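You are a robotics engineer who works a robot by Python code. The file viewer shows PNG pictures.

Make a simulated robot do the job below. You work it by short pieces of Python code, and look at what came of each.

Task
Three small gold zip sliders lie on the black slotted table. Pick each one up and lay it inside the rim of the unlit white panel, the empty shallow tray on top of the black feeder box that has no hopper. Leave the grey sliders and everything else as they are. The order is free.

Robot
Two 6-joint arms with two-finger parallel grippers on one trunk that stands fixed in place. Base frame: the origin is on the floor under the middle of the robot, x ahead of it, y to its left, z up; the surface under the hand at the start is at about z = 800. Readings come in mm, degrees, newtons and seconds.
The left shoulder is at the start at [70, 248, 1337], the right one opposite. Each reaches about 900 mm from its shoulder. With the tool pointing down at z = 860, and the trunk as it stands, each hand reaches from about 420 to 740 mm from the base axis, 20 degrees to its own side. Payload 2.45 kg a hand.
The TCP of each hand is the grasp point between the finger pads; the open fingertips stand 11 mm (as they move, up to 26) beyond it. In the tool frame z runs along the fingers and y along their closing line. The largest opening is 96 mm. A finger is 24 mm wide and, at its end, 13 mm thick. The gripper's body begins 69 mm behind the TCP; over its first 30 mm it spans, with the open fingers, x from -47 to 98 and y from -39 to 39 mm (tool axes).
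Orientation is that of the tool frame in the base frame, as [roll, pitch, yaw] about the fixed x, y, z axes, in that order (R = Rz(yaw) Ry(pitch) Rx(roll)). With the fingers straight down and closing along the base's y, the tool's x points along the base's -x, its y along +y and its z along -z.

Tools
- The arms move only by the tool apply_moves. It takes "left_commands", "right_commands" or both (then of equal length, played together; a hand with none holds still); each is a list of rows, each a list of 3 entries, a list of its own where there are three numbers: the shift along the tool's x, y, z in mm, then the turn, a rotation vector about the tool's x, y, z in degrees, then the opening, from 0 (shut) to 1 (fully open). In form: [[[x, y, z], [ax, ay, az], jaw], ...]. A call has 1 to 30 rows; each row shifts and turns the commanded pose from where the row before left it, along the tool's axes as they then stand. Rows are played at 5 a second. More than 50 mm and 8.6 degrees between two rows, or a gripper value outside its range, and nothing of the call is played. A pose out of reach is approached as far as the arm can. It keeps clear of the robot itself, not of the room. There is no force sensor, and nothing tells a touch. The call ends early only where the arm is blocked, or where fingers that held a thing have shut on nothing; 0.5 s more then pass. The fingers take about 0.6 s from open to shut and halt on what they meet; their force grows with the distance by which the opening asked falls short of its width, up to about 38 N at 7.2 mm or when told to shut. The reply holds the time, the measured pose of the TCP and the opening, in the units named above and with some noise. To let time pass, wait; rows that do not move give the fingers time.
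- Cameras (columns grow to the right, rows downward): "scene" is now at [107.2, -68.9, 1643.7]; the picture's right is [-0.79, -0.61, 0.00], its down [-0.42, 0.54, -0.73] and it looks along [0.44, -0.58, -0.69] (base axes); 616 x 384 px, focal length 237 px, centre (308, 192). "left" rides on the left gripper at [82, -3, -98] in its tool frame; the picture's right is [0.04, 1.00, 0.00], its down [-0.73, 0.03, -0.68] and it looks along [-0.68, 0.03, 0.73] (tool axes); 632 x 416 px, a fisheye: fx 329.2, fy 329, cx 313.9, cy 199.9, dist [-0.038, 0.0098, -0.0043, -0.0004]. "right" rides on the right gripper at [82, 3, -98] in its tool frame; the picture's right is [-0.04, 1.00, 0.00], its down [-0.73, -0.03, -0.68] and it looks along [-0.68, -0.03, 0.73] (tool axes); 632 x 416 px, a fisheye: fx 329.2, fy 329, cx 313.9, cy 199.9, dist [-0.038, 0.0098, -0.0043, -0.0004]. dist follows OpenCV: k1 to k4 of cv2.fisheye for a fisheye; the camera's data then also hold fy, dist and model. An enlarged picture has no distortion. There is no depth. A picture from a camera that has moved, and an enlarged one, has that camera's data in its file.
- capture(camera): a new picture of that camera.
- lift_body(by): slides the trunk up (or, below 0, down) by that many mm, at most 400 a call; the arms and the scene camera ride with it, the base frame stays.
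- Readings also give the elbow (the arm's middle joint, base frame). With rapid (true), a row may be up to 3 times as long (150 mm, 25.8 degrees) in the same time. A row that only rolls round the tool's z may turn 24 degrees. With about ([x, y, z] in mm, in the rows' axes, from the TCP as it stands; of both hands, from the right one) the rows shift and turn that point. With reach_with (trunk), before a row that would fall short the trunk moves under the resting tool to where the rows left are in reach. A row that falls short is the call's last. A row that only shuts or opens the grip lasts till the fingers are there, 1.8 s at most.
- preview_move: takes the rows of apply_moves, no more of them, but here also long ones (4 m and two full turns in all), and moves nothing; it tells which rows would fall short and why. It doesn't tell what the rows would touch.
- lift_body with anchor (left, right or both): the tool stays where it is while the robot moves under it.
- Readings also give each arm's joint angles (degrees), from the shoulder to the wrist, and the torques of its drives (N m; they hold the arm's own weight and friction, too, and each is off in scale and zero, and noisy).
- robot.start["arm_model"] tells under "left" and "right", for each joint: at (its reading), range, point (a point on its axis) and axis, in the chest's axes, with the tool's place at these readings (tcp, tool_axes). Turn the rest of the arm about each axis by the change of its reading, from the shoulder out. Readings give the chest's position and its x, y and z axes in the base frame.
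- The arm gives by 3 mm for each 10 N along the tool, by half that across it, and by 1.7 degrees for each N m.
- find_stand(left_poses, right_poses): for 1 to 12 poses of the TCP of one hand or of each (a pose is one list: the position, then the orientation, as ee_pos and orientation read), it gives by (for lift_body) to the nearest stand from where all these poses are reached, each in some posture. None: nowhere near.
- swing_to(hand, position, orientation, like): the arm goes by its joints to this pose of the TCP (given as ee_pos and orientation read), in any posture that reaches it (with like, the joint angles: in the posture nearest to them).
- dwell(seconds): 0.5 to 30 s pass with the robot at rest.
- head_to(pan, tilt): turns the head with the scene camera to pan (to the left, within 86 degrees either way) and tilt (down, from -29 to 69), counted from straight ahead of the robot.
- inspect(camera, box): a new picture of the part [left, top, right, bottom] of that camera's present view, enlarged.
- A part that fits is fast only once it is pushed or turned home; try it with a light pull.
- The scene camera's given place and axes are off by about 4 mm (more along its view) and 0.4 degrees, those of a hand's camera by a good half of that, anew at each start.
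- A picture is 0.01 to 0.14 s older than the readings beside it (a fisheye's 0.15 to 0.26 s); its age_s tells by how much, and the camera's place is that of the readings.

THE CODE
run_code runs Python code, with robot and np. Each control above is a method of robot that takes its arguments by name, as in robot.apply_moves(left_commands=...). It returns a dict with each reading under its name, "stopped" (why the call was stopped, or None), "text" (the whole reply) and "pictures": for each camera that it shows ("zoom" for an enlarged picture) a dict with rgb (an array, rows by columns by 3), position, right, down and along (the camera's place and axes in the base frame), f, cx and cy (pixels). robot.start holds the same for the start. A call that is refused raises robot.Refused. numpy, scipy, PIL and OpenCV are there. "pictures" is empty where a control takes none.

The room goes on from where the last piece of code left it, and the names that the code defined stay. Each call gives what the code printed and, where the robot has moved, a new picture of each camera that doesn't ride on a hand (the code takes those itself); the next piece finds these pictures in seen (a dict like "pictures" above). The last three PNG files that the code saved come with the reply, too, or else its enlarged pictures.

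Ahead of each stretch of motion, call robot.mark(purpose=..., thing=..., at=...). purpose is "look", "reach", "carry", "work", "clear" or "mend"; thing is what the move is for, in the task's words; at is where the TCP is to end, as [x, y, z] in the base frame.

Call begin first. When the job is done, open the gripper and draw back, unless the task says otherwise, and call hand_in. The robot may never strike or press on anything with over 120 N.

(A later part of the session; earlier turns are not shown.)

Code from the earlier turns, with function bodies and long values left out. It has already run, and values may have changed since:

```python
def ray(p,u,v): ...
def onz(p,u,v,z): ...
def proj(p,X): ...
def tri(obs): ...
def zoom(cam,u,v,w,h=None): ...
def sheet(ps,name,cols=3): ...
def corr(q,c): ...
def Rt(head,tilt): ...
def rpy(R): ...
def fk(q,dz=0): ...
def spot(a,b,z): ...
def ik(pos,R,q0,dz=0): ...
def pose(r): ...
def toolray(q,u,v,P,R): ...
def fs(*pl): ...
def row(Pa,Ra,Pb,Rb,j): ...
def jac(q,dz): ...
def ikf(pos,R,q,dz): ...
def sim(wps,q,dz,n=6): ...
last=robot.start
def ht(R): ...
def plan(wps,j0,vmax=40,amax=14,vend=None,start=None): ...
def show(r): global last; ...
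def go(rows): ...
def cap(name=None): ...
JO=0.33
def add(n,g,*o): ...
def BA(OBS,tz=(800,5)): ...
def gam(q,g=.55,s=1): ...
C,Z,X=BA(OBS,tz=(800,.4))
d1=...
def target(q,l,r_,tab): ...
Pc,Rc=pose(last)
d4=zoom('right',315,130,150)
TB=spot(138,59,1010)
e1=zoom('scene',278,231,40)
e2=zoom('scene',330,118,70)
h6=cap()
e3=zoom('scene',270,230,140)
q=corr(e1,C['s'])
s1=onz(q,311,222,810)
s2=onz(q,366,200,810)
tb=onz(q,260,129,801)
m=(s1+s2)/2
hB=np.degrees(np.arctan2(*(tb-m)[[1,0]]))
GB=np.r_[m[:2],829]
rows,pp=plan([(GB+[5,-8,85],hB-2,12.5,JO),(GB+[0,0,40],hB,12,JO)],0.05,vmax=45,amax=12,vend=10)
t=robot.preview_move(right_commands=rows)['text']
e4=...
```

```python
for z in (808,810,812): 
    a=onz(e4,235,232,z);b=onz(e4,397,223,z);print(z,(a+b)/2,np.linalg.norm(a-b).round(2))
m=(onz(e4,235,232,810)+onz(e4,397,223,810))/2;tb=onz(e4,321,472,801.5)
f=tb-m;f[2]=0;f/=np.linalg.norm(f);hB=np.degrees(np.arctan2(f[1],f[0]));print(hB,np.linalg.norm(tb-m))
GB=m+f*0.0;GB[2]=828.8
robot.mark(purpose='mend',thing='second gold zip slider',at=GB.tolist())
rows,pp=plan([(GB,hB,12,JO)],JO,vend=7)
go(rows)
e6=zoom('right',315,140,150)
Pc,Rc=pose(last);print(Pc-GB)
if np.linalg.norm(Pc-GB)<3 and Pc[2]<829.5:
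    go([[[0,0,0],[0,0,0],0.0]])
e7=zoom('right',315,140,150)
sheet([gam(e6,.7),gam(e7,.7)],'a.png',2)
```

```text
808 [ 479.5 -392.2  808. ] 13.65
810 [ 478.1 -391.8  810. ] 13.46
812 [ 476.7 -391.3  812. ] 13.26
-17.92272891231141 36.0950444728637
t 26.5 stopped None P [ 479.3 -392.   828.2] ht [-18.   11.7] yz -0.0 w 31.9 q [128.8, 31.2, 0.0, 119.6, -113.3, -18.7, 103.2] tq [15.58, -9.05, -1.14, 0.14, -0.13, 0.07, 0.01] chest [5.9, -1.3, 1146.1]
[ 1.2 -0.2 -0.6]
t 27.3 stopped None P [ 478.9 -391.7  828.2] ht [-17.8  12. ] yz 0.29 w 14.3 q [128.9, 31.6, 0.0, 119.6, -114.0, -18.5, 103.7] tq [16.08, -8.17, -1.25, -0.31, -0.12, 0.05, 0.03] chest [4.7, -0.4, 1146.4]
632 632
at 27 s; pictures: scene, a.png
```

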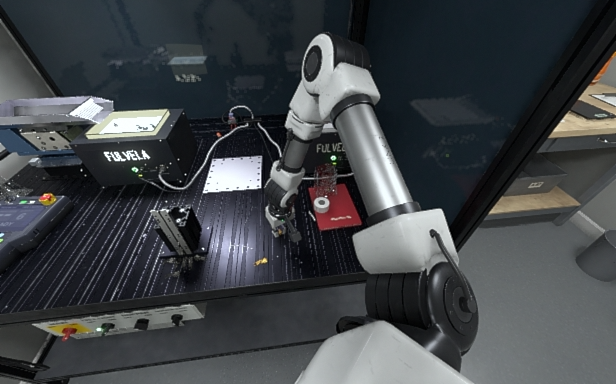

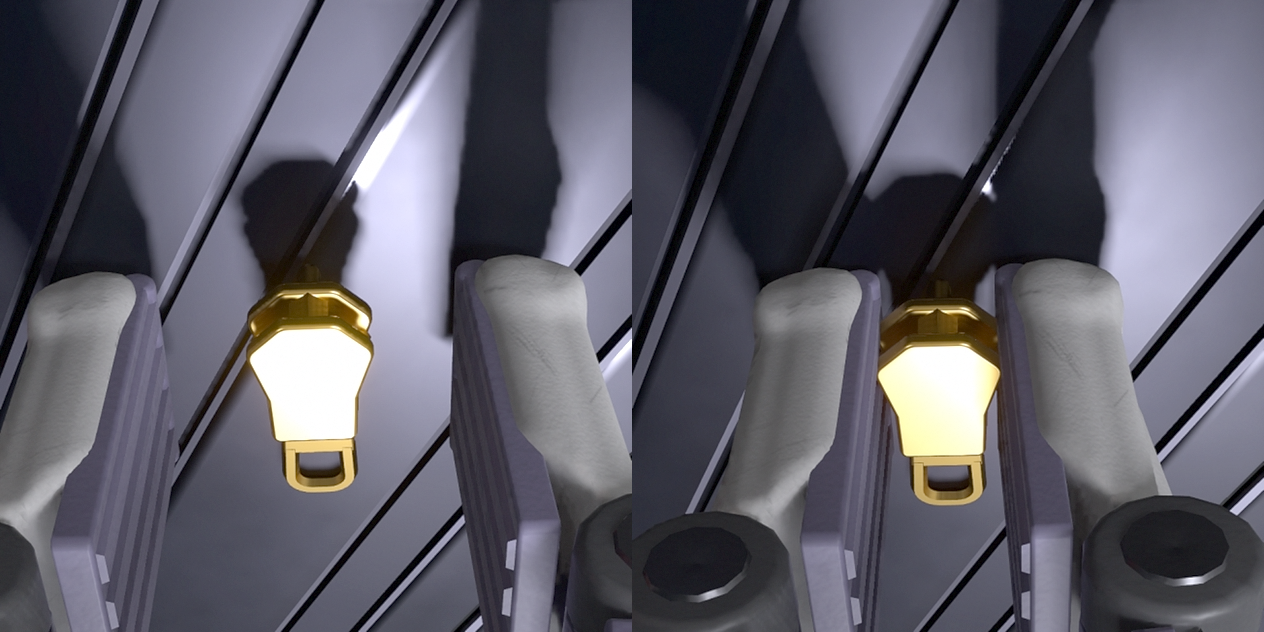

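```python
TB=spot(138,55,1007.5)
rows,pp=plan([([481,-396,885],-19,12.5,0),([525,-520,1015],-29,17,0),([572,-700,1064],-41,23.5,0),(spot(138,42,1052),-46,27,0),(spot(138,54,1028),-46,27,0),(TB,-46,27,0)],0,vmax=42,amax=10,vend=6)
print(len(rows));t=robot.preview_move(right_commands=rows)['text'];print(t)
if t.startswith('every row'):
    robot.mark(purpose='carry',thing='second gold zip slider',at=TB.tolist())
    go(rows);e8=zoom('right',313,140,120);h8=cap()
    print(pose(last)[0]-TB)
    sheet([e8,h8],'a.png',2)
```

```text
20
every row is in reach
t 31.7 stopped None P [ 599.3 -812.2 1015.6] ht [-46.1  27.2] yz -0.09 w 13.9 q [118.2, 49.0, 0.0, 32.1, -24.5, -50.9, 6.7] tq [10.8, -10.7, -1.06, -1.48, 0.0, -0.4, -0.02] chest [4.5, -0.5, 1147.3]
[1.7 0.2 8.1]
632 632
at 32 s; pictures: scene, a.png
```

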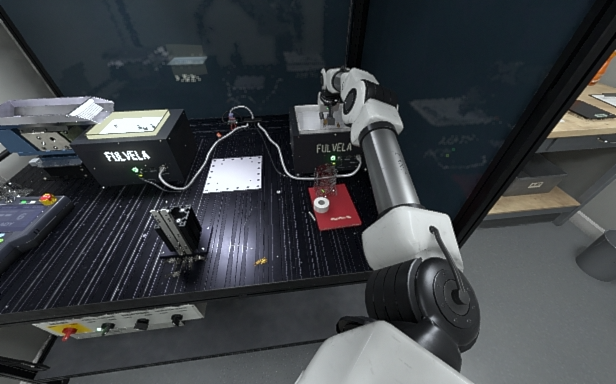

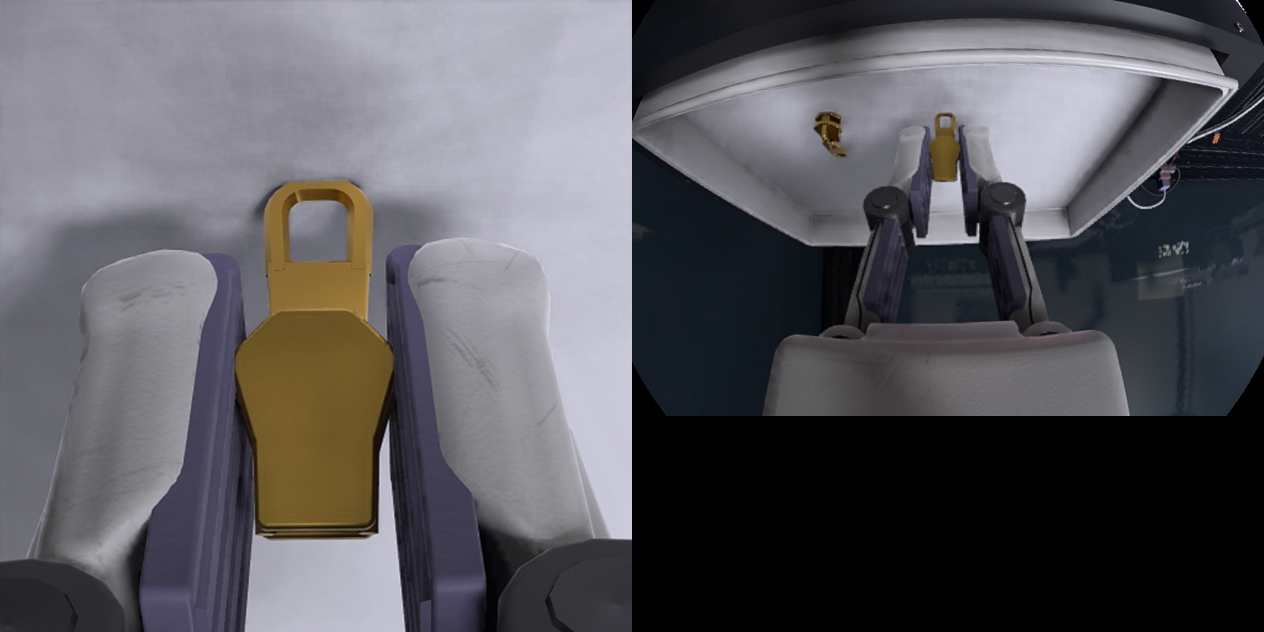

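```python
P,R=pose(last);hd=np.array([np.cos(np.radians(-46)),np.sin(np.radians(-46)),0])
def bywidth(q,a,b,w):
    o,d1=ray(q,*a);_,d2=ray(q,*b);return o+(d1+d2)/2*w/np.linalg.norm(d1-d2)
def rel(v): return np.array([(v-P)@hd,v[2]])
wt=np.linalg.norm(onz(d1,252,140,804.3)-onz(d1,349,138,804.3));print('tab w',wt)
wr=np.linalg.norm(onz(e4,262,355,809.5)-onz(e4,373,353,809.5));print('rear w',wr)
print('tab end',rel(onz(e8,320,182,979)),rel(bywidth(e8,(264,222),(373,222),wt)))
print('shoulder',rel(bywidth(e8,(236,358),(393,354),13.4)),'rear',rel(bywidth(e8,(256,526),(378,526),wr)))
e9=zoom('scene',329,119,30);e10=zoom('right',313,145,80)
sheet([gam(e9,.7),gam(e10,.7)],'a.png',2)
```

```text
tab w 9.361078003666421
rear w 9.853266078865019
tab end [  3.2 979. ] [  2.1 983.9]
shoulder [  5.2 995.1] rear [   3.3 1011.8]
632 632
at 32 s; pictures: a.png
```

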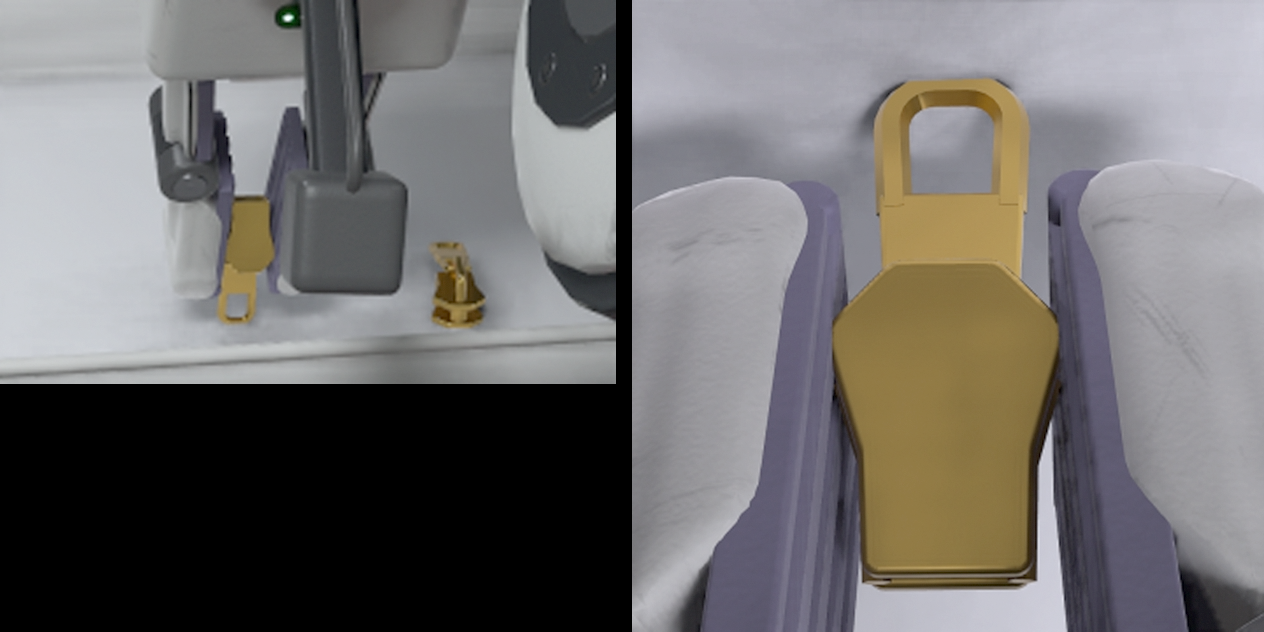

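```python
P,R=pose(last);h,t=ht(R)
robot.mark(purpose='carry',thing='second gold zip slider',at=(TB+hd*13).tolist())
W=[(P,Rt(h,t)),(P+hd*6+[0,0,1.5],Rt(h,t+1.4)),(P+hd*12+[0,0,.5],Rt(h,t+2.8))]
go([row(*W[i],*W[i+1],0) for i in range(2)])
e9=zoom('scene',329,119,30);e10=zoom('right',313,140,110)
sheet([gam(e9,.7),gam(e10,.7)],'a.png',2)
```

```text
t 32.6 stopped None P [ 606.9 -820.3 1014.3] ht [-46.1  29.8] yz 0.09 w 13.9 q [115.9, 48.8, 0.0, 29.7, -22.4, -48.8, 5.7] tq [11.81, -11.17, -1.1, -2.58, 0.07, 0.38, -0.02] chest [3.3, -0.1, 1146.7]
632 632
at 33 s; pictures: scene, a.png
```

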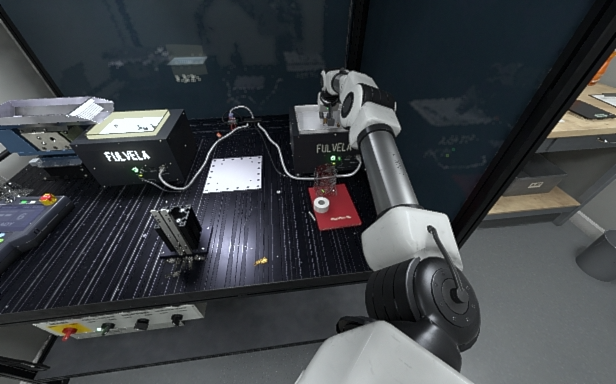

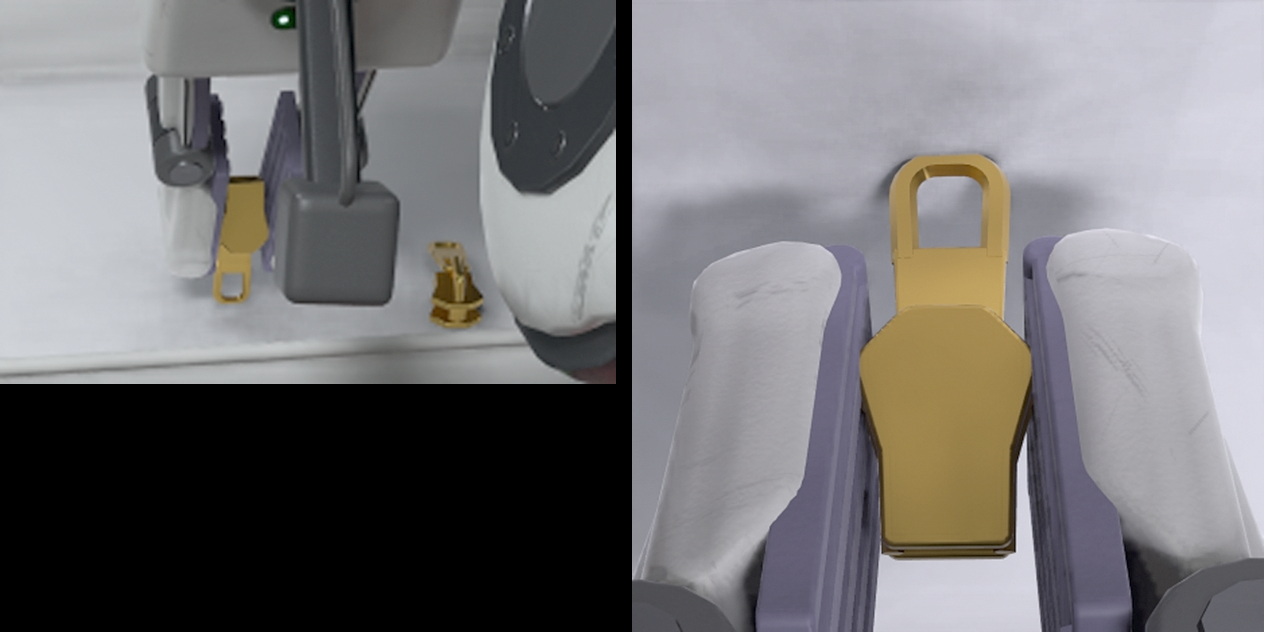

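```python
P,R=pose(last)
robot.mark(purpose='clear',thing='second gold zip slider',at=P.tolist())
go([row(P,R,P+[0,0,5],R,0),[[0,0,0],[0,0,0],JO]])
e9=zoom('scene',329,119,50);e10=zoom('right',290,130,240)
sheet([e9,e10],'a.png',2)
qn=np.array(last['right_joint angles']);P,R=pose(last)
for tl in (0,3,6):
    for h in (-114,66):
        Q,E=sim([(P,-46,30),([570,-700,1064],-46+(h+46)*.15,22),([490,-420,1000],-46+(h+46)*.7,tl+5),([448,-290,870],h,tl),([448,-290,826],h,tl)],qn,-190,5)
        print(tl,h,Q[-1],'minJ5',np.abs(Q[:,5]).min().round(1),'maxJ6',np.abs(Q[:,6]).max().round(1),'travel',np.abs(np.diff(Q,axis=0)).sum(0)[4:],round(E,1))
```

```text
t 34.9 stopped None P [ 605.5 -820.8 1014.9] ht [-46.1  30.1] yz -0.09 w 32.0 q [118.2, 49.1, 0.0, 32.4, -25.0, -47.6, 7.0] tq [16.92, -14.88, -1.13, -4.58, -0.08, 0.67, -0.05] chest [3.9, -2.3, 1145.3]
632 632
0 -114 [125.8  10.    0.  120.6 -50.6  -7.5 156.3] minJ5 7.5 maxJ6 156.3 travel [ 70.6  58.9 149.3] 0.3
0 66 [125.8  10.    0.  120.6 -50.7  -7.5 -23.6] minJ5 7.5 maxJ6 37.7 travel [58.2 50.4 69.7] 0.3
3 -114 [125.5   7.5   0.  119.9 -49.1  -9.5 156.7] minJ5 9.5 maxJ6 156.7 travel [ 71.9  55.9 149.7] 0.3
3 66 [126.   12.5   0.  121.2 -51.7  -5.6 -24.6] minJ5 5.6 maxJ6 40.0 travel [63.3 51.  73.4] 0.3
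6 -114 [125.1   5.1   0.  119.1 -47.2 -11.7 156.7] minJ5 11.7 maxJ6 156.7 travel [ 74.1  53.  149.7] 0.3
6 66 [126.2  15.1   0.  121.7 -50.9  -3.8 -27.5] minJ5 3.8 maxJ6 43.2 travel [68.3 52.8 76.9] 0.3
at 35 s; pictures: scene, a.png
```

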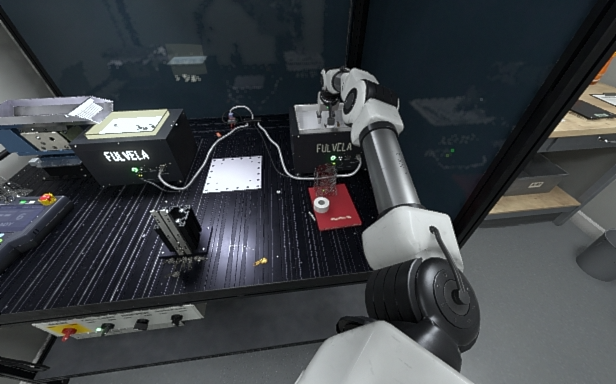

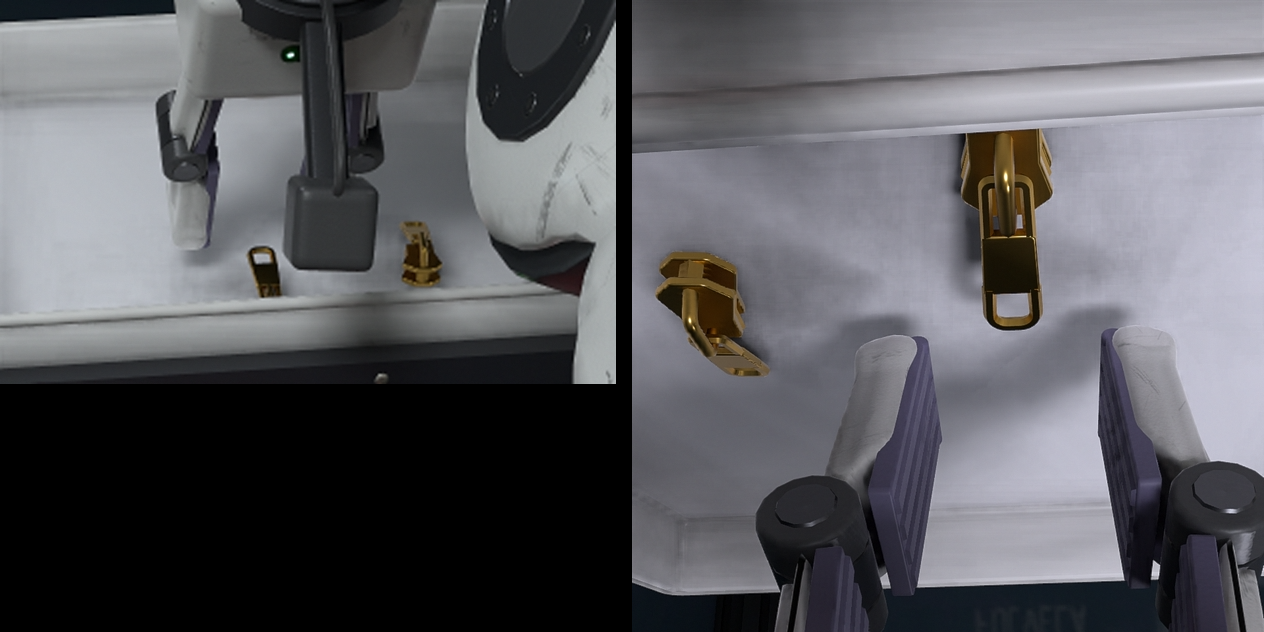

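```python
P,R=pose(last)
GC=np.array([448.5,-287.5,825.3])
rows,pp=plan([(spot(138,52,1048),-45,28.5,JO),([570,-700,1064],-29,22,JO),([490,-420,1000],33,7,JO),(GC+[2,-8,80],63,2.3,JO),(GC+[0,0,38],65.5,2,JO)],JO,vmax=43,amax=12,vend=10)
print(len(rows),max(np.linalg.norm(r[1]) for r in rows));t=robot.preview_move(right_commands=rows)['text'];print(t)
if t.startswith('every row'):
    robot.mark(purpose='reach',thing='third gold zip slider',at=GC.tolist())
    go(rows)
    h9=cap();uv=proj(h9,[452,-280,805]);g1=zoom('right',*uv,110);g2=zoom('scene',262,258,40)
    sheet([gam(g1,.7),gam(g2,.7)],'a.png',2)
```

```text
21 7.680374043167639
every row is in reach
t 40.4 stopped None P [ 450.8 -286.   864.9] ht [65.4  1.9] yz 0.4 w 32.0 q [132.6, 11.2, 0.0, 123.6, -34.7, -9.9, -39.4] tq [16.86, -2.92, -1.16, -0.54, 0.02, 0.09, -0.03] chest [4.8, -1.2, 1147.4]
632 632
at 40 s; pictures: scene, a.png
```

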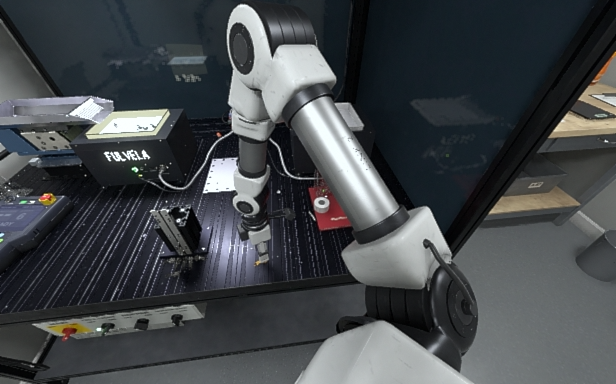

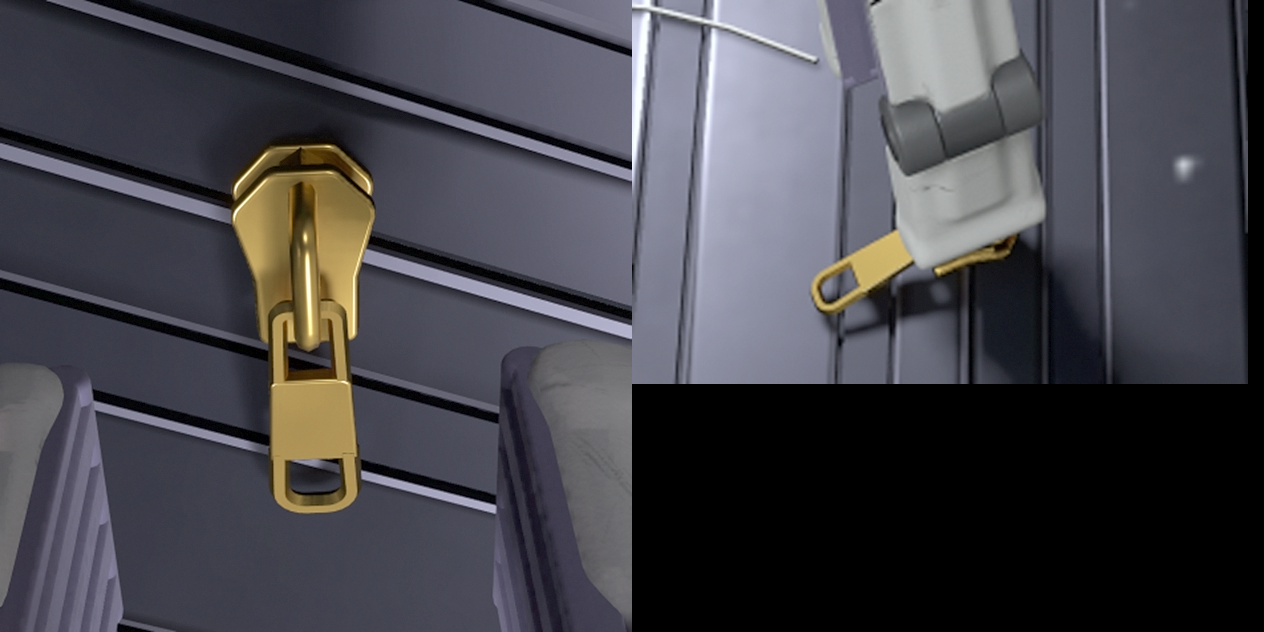

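```python
a=onz(g1,231,214,805.6);b=onz(g1,376,207,805.6);m=(a+b)/2;tb=onz(g1,316,512,804.3)
f=tb-m;f[2]=0;f/=np.linalg.norm(f);hC=np.degrees(np.arctan2(f[1],f[0]));print(m,np.linalg.norm(a-b),hC,np.linalg.norm(tb-m))
GC=m+f*4.2;GC[2]=825.0
robot.mark(purpose='reach',thing='third gold zip slider',at=GC.tolist())
rows,pp=plan([(GC,hC,2,JO)],JO,vend=7)
go(rows)
g3=zoom('right',315,140,150)
Pc,Rc=pose(last);print(Pc-GC)
if np.linalg.norm(Pc-GC)<3.5 and Pc[2]<825.8:
    go([[[0,0,0],[0,0,0],0.0]])
g4=zoom('right',315,140,150);g5=zoom('scene',262,258,36)
sheet([gam(g3,.7),gam(g4,.7),gam(g5,.7)],'a.png',2)
```

```text
[ 447.2 -291.7  805.6] 13.412269227742295 65.19084784303668 35.318586603417266
t 41.9 stopped None P [ 449.1 -288.4  827.1] ht [65.3  2.1] yz -0.2 w 32.0 q [126.5, 11.4, 0.0, 122.1, -58.0, -5.5, -16.6] tq [15.62, -2.36, -1.16, 0.89, -0.08, -0.34, -0.08] chest [4.5, -0.3, 1148.2]
[ 0.1 -0.5  2.1]
632 632
at 42 s; pictures: scene, a.png
```

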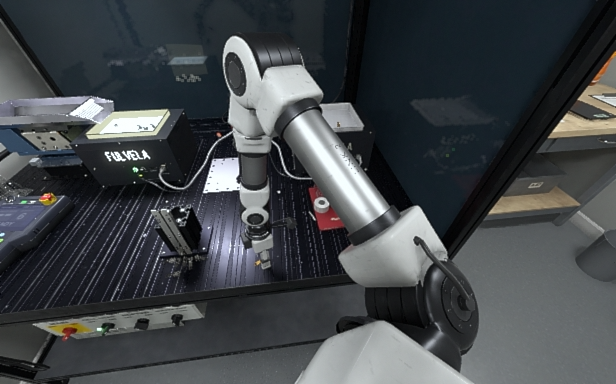

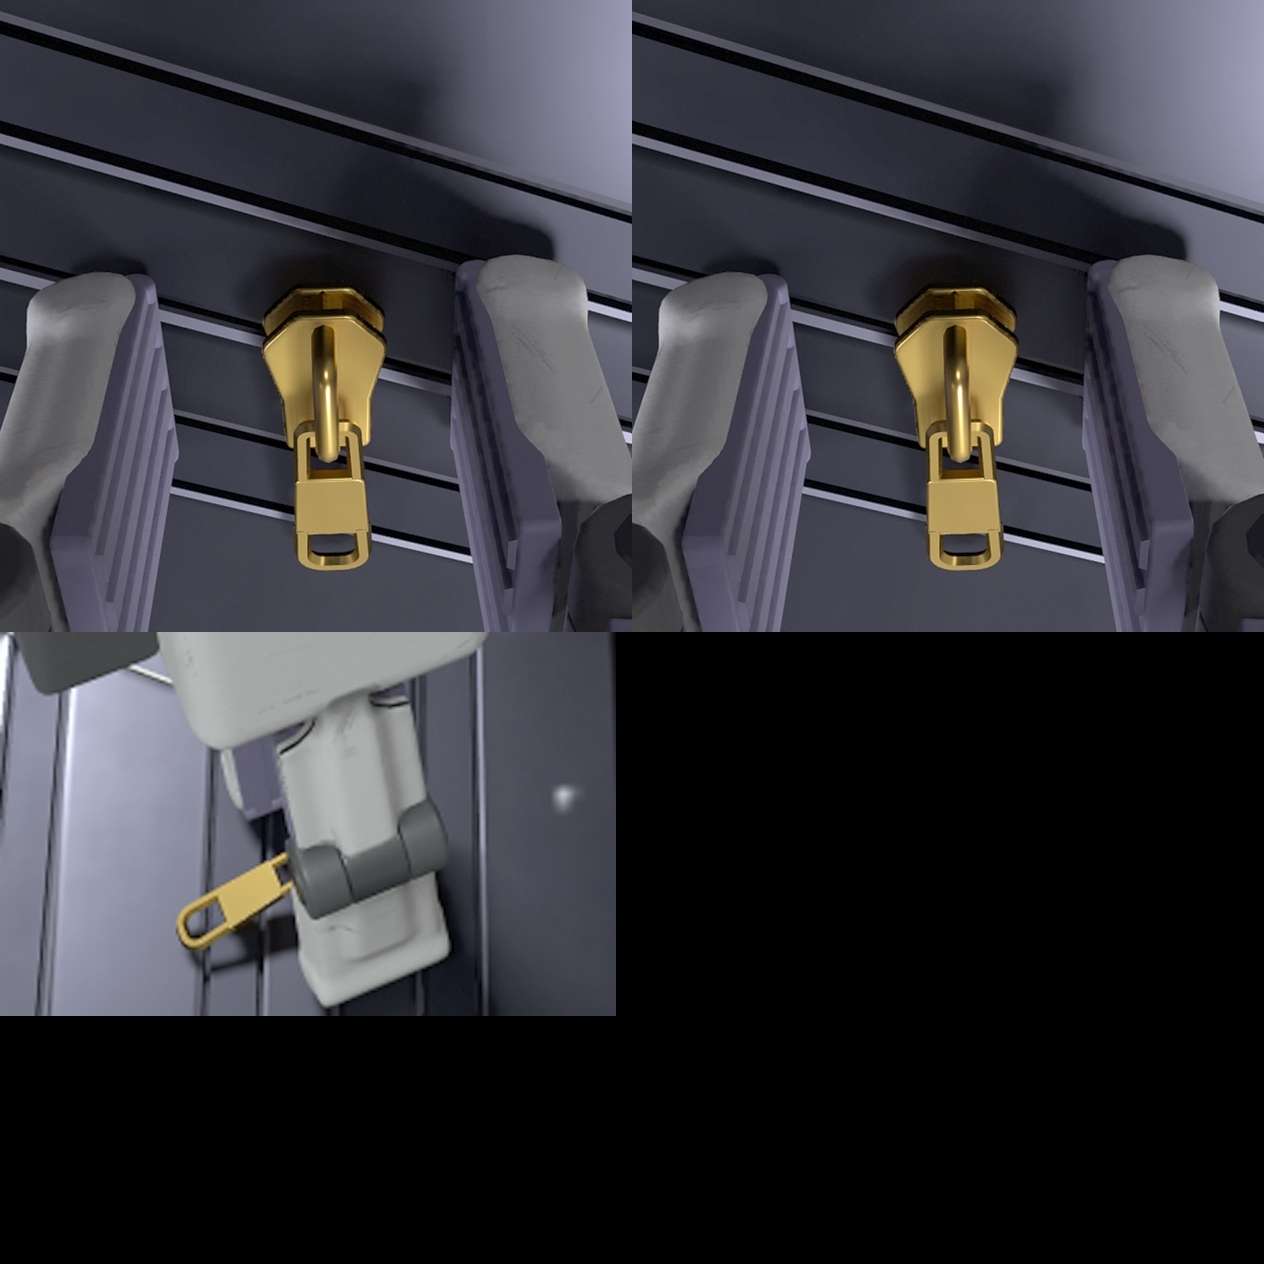

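```python
Pc,Rc=pose(last)
Pc2=Pc+Rc[:,1]*1.8+[0,0,-2.4]
go([row(Pc,Rc,Pc2,Rc,JO),[[0,0,0],[0,0,0],0.0]])
g4=zoom('right',315,140,110);g5=zoom('scene',262,258,36)
sheet([gam(g4,.7),gam(g5,.7)],'a.png',2)
```

```text
t 42.6 stopped None P [ 446.2 -287.4  826.5] ht [65.2  2. ] yz -0.0 w 14.1 q [126.5, 11.3, 0.0, 122.4, -58.7, -5.5, -15.8] tq [14.35, -3.21, -1.02, -0.76, -0.17, 0.07, 0.0] chest [3.3, 0.3, 1146.6]
632 632
at 43 s; pictures: scene, a.png
```

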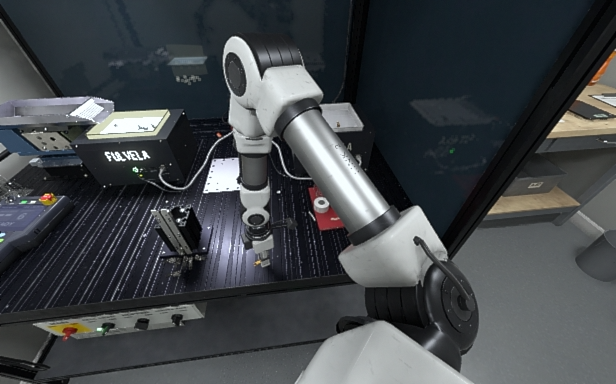

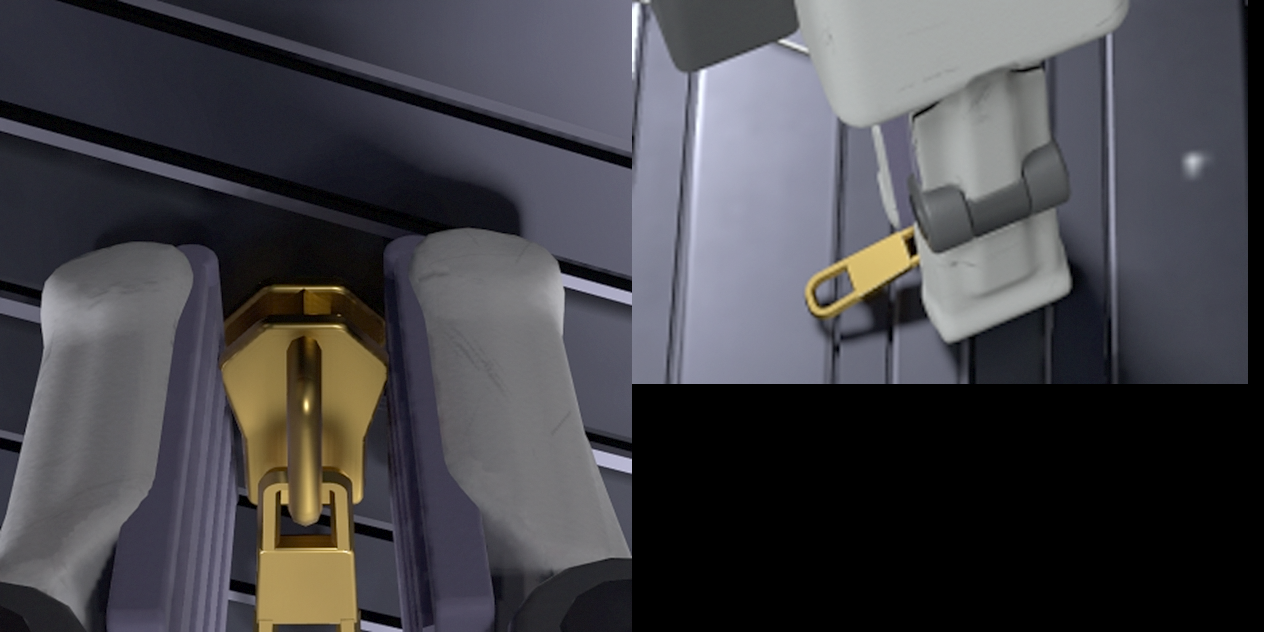

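```python
TC=spot(188,58,1007.5)
rows,pp=plan([([448,-293,885],63,2.3,0),([495,-420,1005],33,7,0),([590,-665,1064],-28,21.5,0),(spot(188,44,1052),-43,26.5,0),(spot(188,57,1030),-44,27,0),(TC+[0,0,3],-44,27,0)],0,vmax=42,amax=10,vend=6,start=(Pc2,Rt(*ht(Rc))))
print(len(rows));t=robot.preview_move(right_commands=rows)['text'];print(t)
if t.startswith('every row'):
    robot.mark(purpose='carry',thing='third gold zip slider',at=TC.tolist())
    go(rows);g8=zoom('right',313,140,120);h10=cap()
    print(pose(last)[0]-TC)
    sheet([g8,h10],'a.png',2)
```

```text
24
every row is in reach
t 48.5 stopped None P [ 631.4 -778.  1008.7] ht [-44.1  27.2] yz -0.09 w 14.1 q [117.7, 45.4, 0.0, 34.7, -24.3, -49.2, 9.2] tq [17.4, -13.72, -1.08, -4.78, -0.04, 0.56, -0.03] chest [5.1, -2.1, 1147.1]
[-3.3  0.7  1.2]
632 632
at 48 s; pictures: scene, a.png
```

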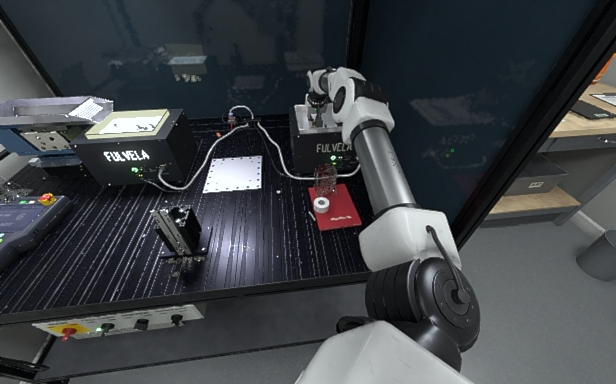

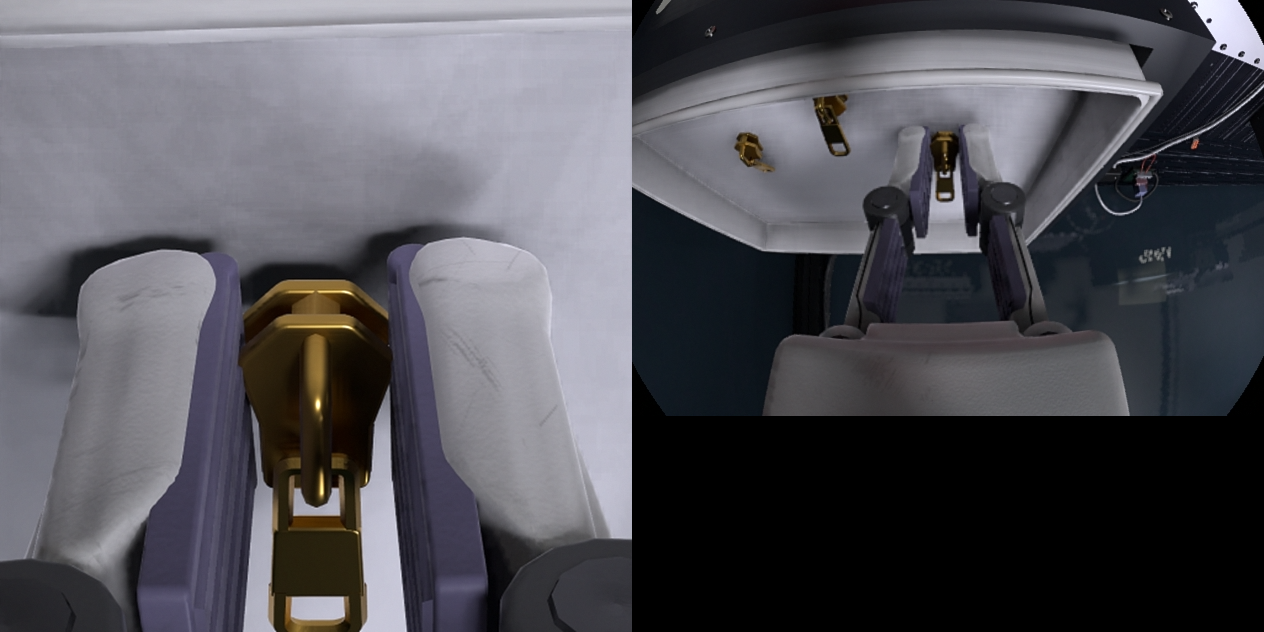

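```python
P,R=pose(last)
END=np.array([555,-600,1110.])
robot.mark(purpose='clear',thing='third gold zip slider',at=END.tolist())
go([row(P,R,P+[0,0,-1.3],R,0),[[0,0,0],[0,0,0],JO]])
rows,pp=plan([(spot(186,44,1046),-44,27,JO),([600,-715,1085],-46,22,.5),(END,-50,12,1.0)],JO,vmax=42,amax=11,vend=11)
t=robot.preview_move(right_commands=rows)['text'];print(t)
if t.startswith('every row') and last['right_grip_width']>25: go(rows)
h11=cap();uv=proj(h11,spot(135,60,980));k1=zoom('right',*uv,220);k2=zoom('scene',329,119,80);k3=zoom('scene',250,220,240)
sheet([h11,k1,k2,k3],'a.png',2)
```

```text
t 49.1 stopped None P [ 632.1 -778.7 1008.1] ht [-44.1  27.1] yz -0.09 w 31.6 q [117.4, 45.4, 0.0, 34.4, -23.9, -49.3, 8.9] tq [17.98, -12.32, -0.95, -4.58, -0.1, 0.63, -0.01] chest [5.2, -2.3, 1147.1]
every row is in reach
t 52.8 stopped None P [ 553.9 -599.8 1109.6] ht [-50.  12.] yz 0.1 w 96.1 q [153.4, 42.1, 0.0, 77.2, -47.5, -64.0, 44.3] tq [13.84, -19.95, -1.09, -3.44, -0.19, 0.33, 0.0] chest [4.9, -1.9, 1147.1]
632 632
at 53 s; pictures: scene, a.png
```

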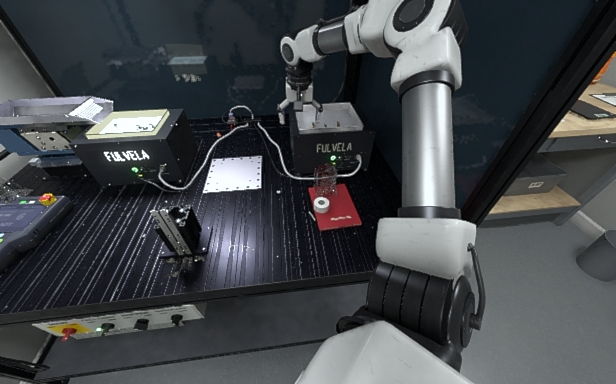

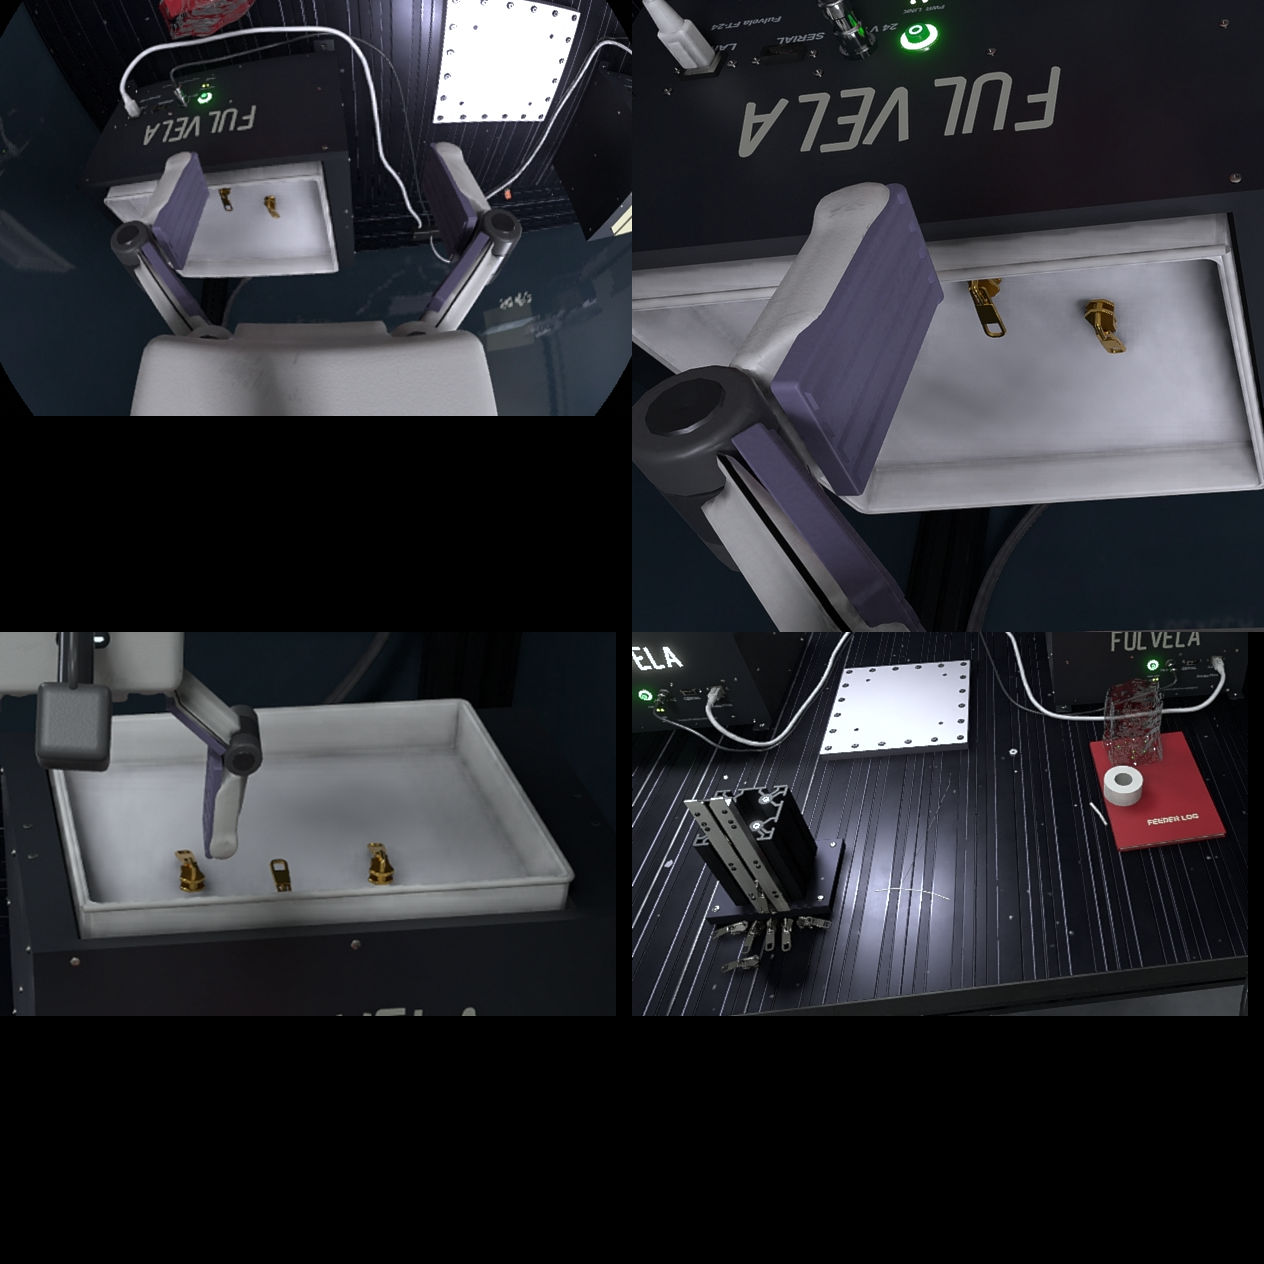

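Request:
hand_in()

```text
Handed in.
```

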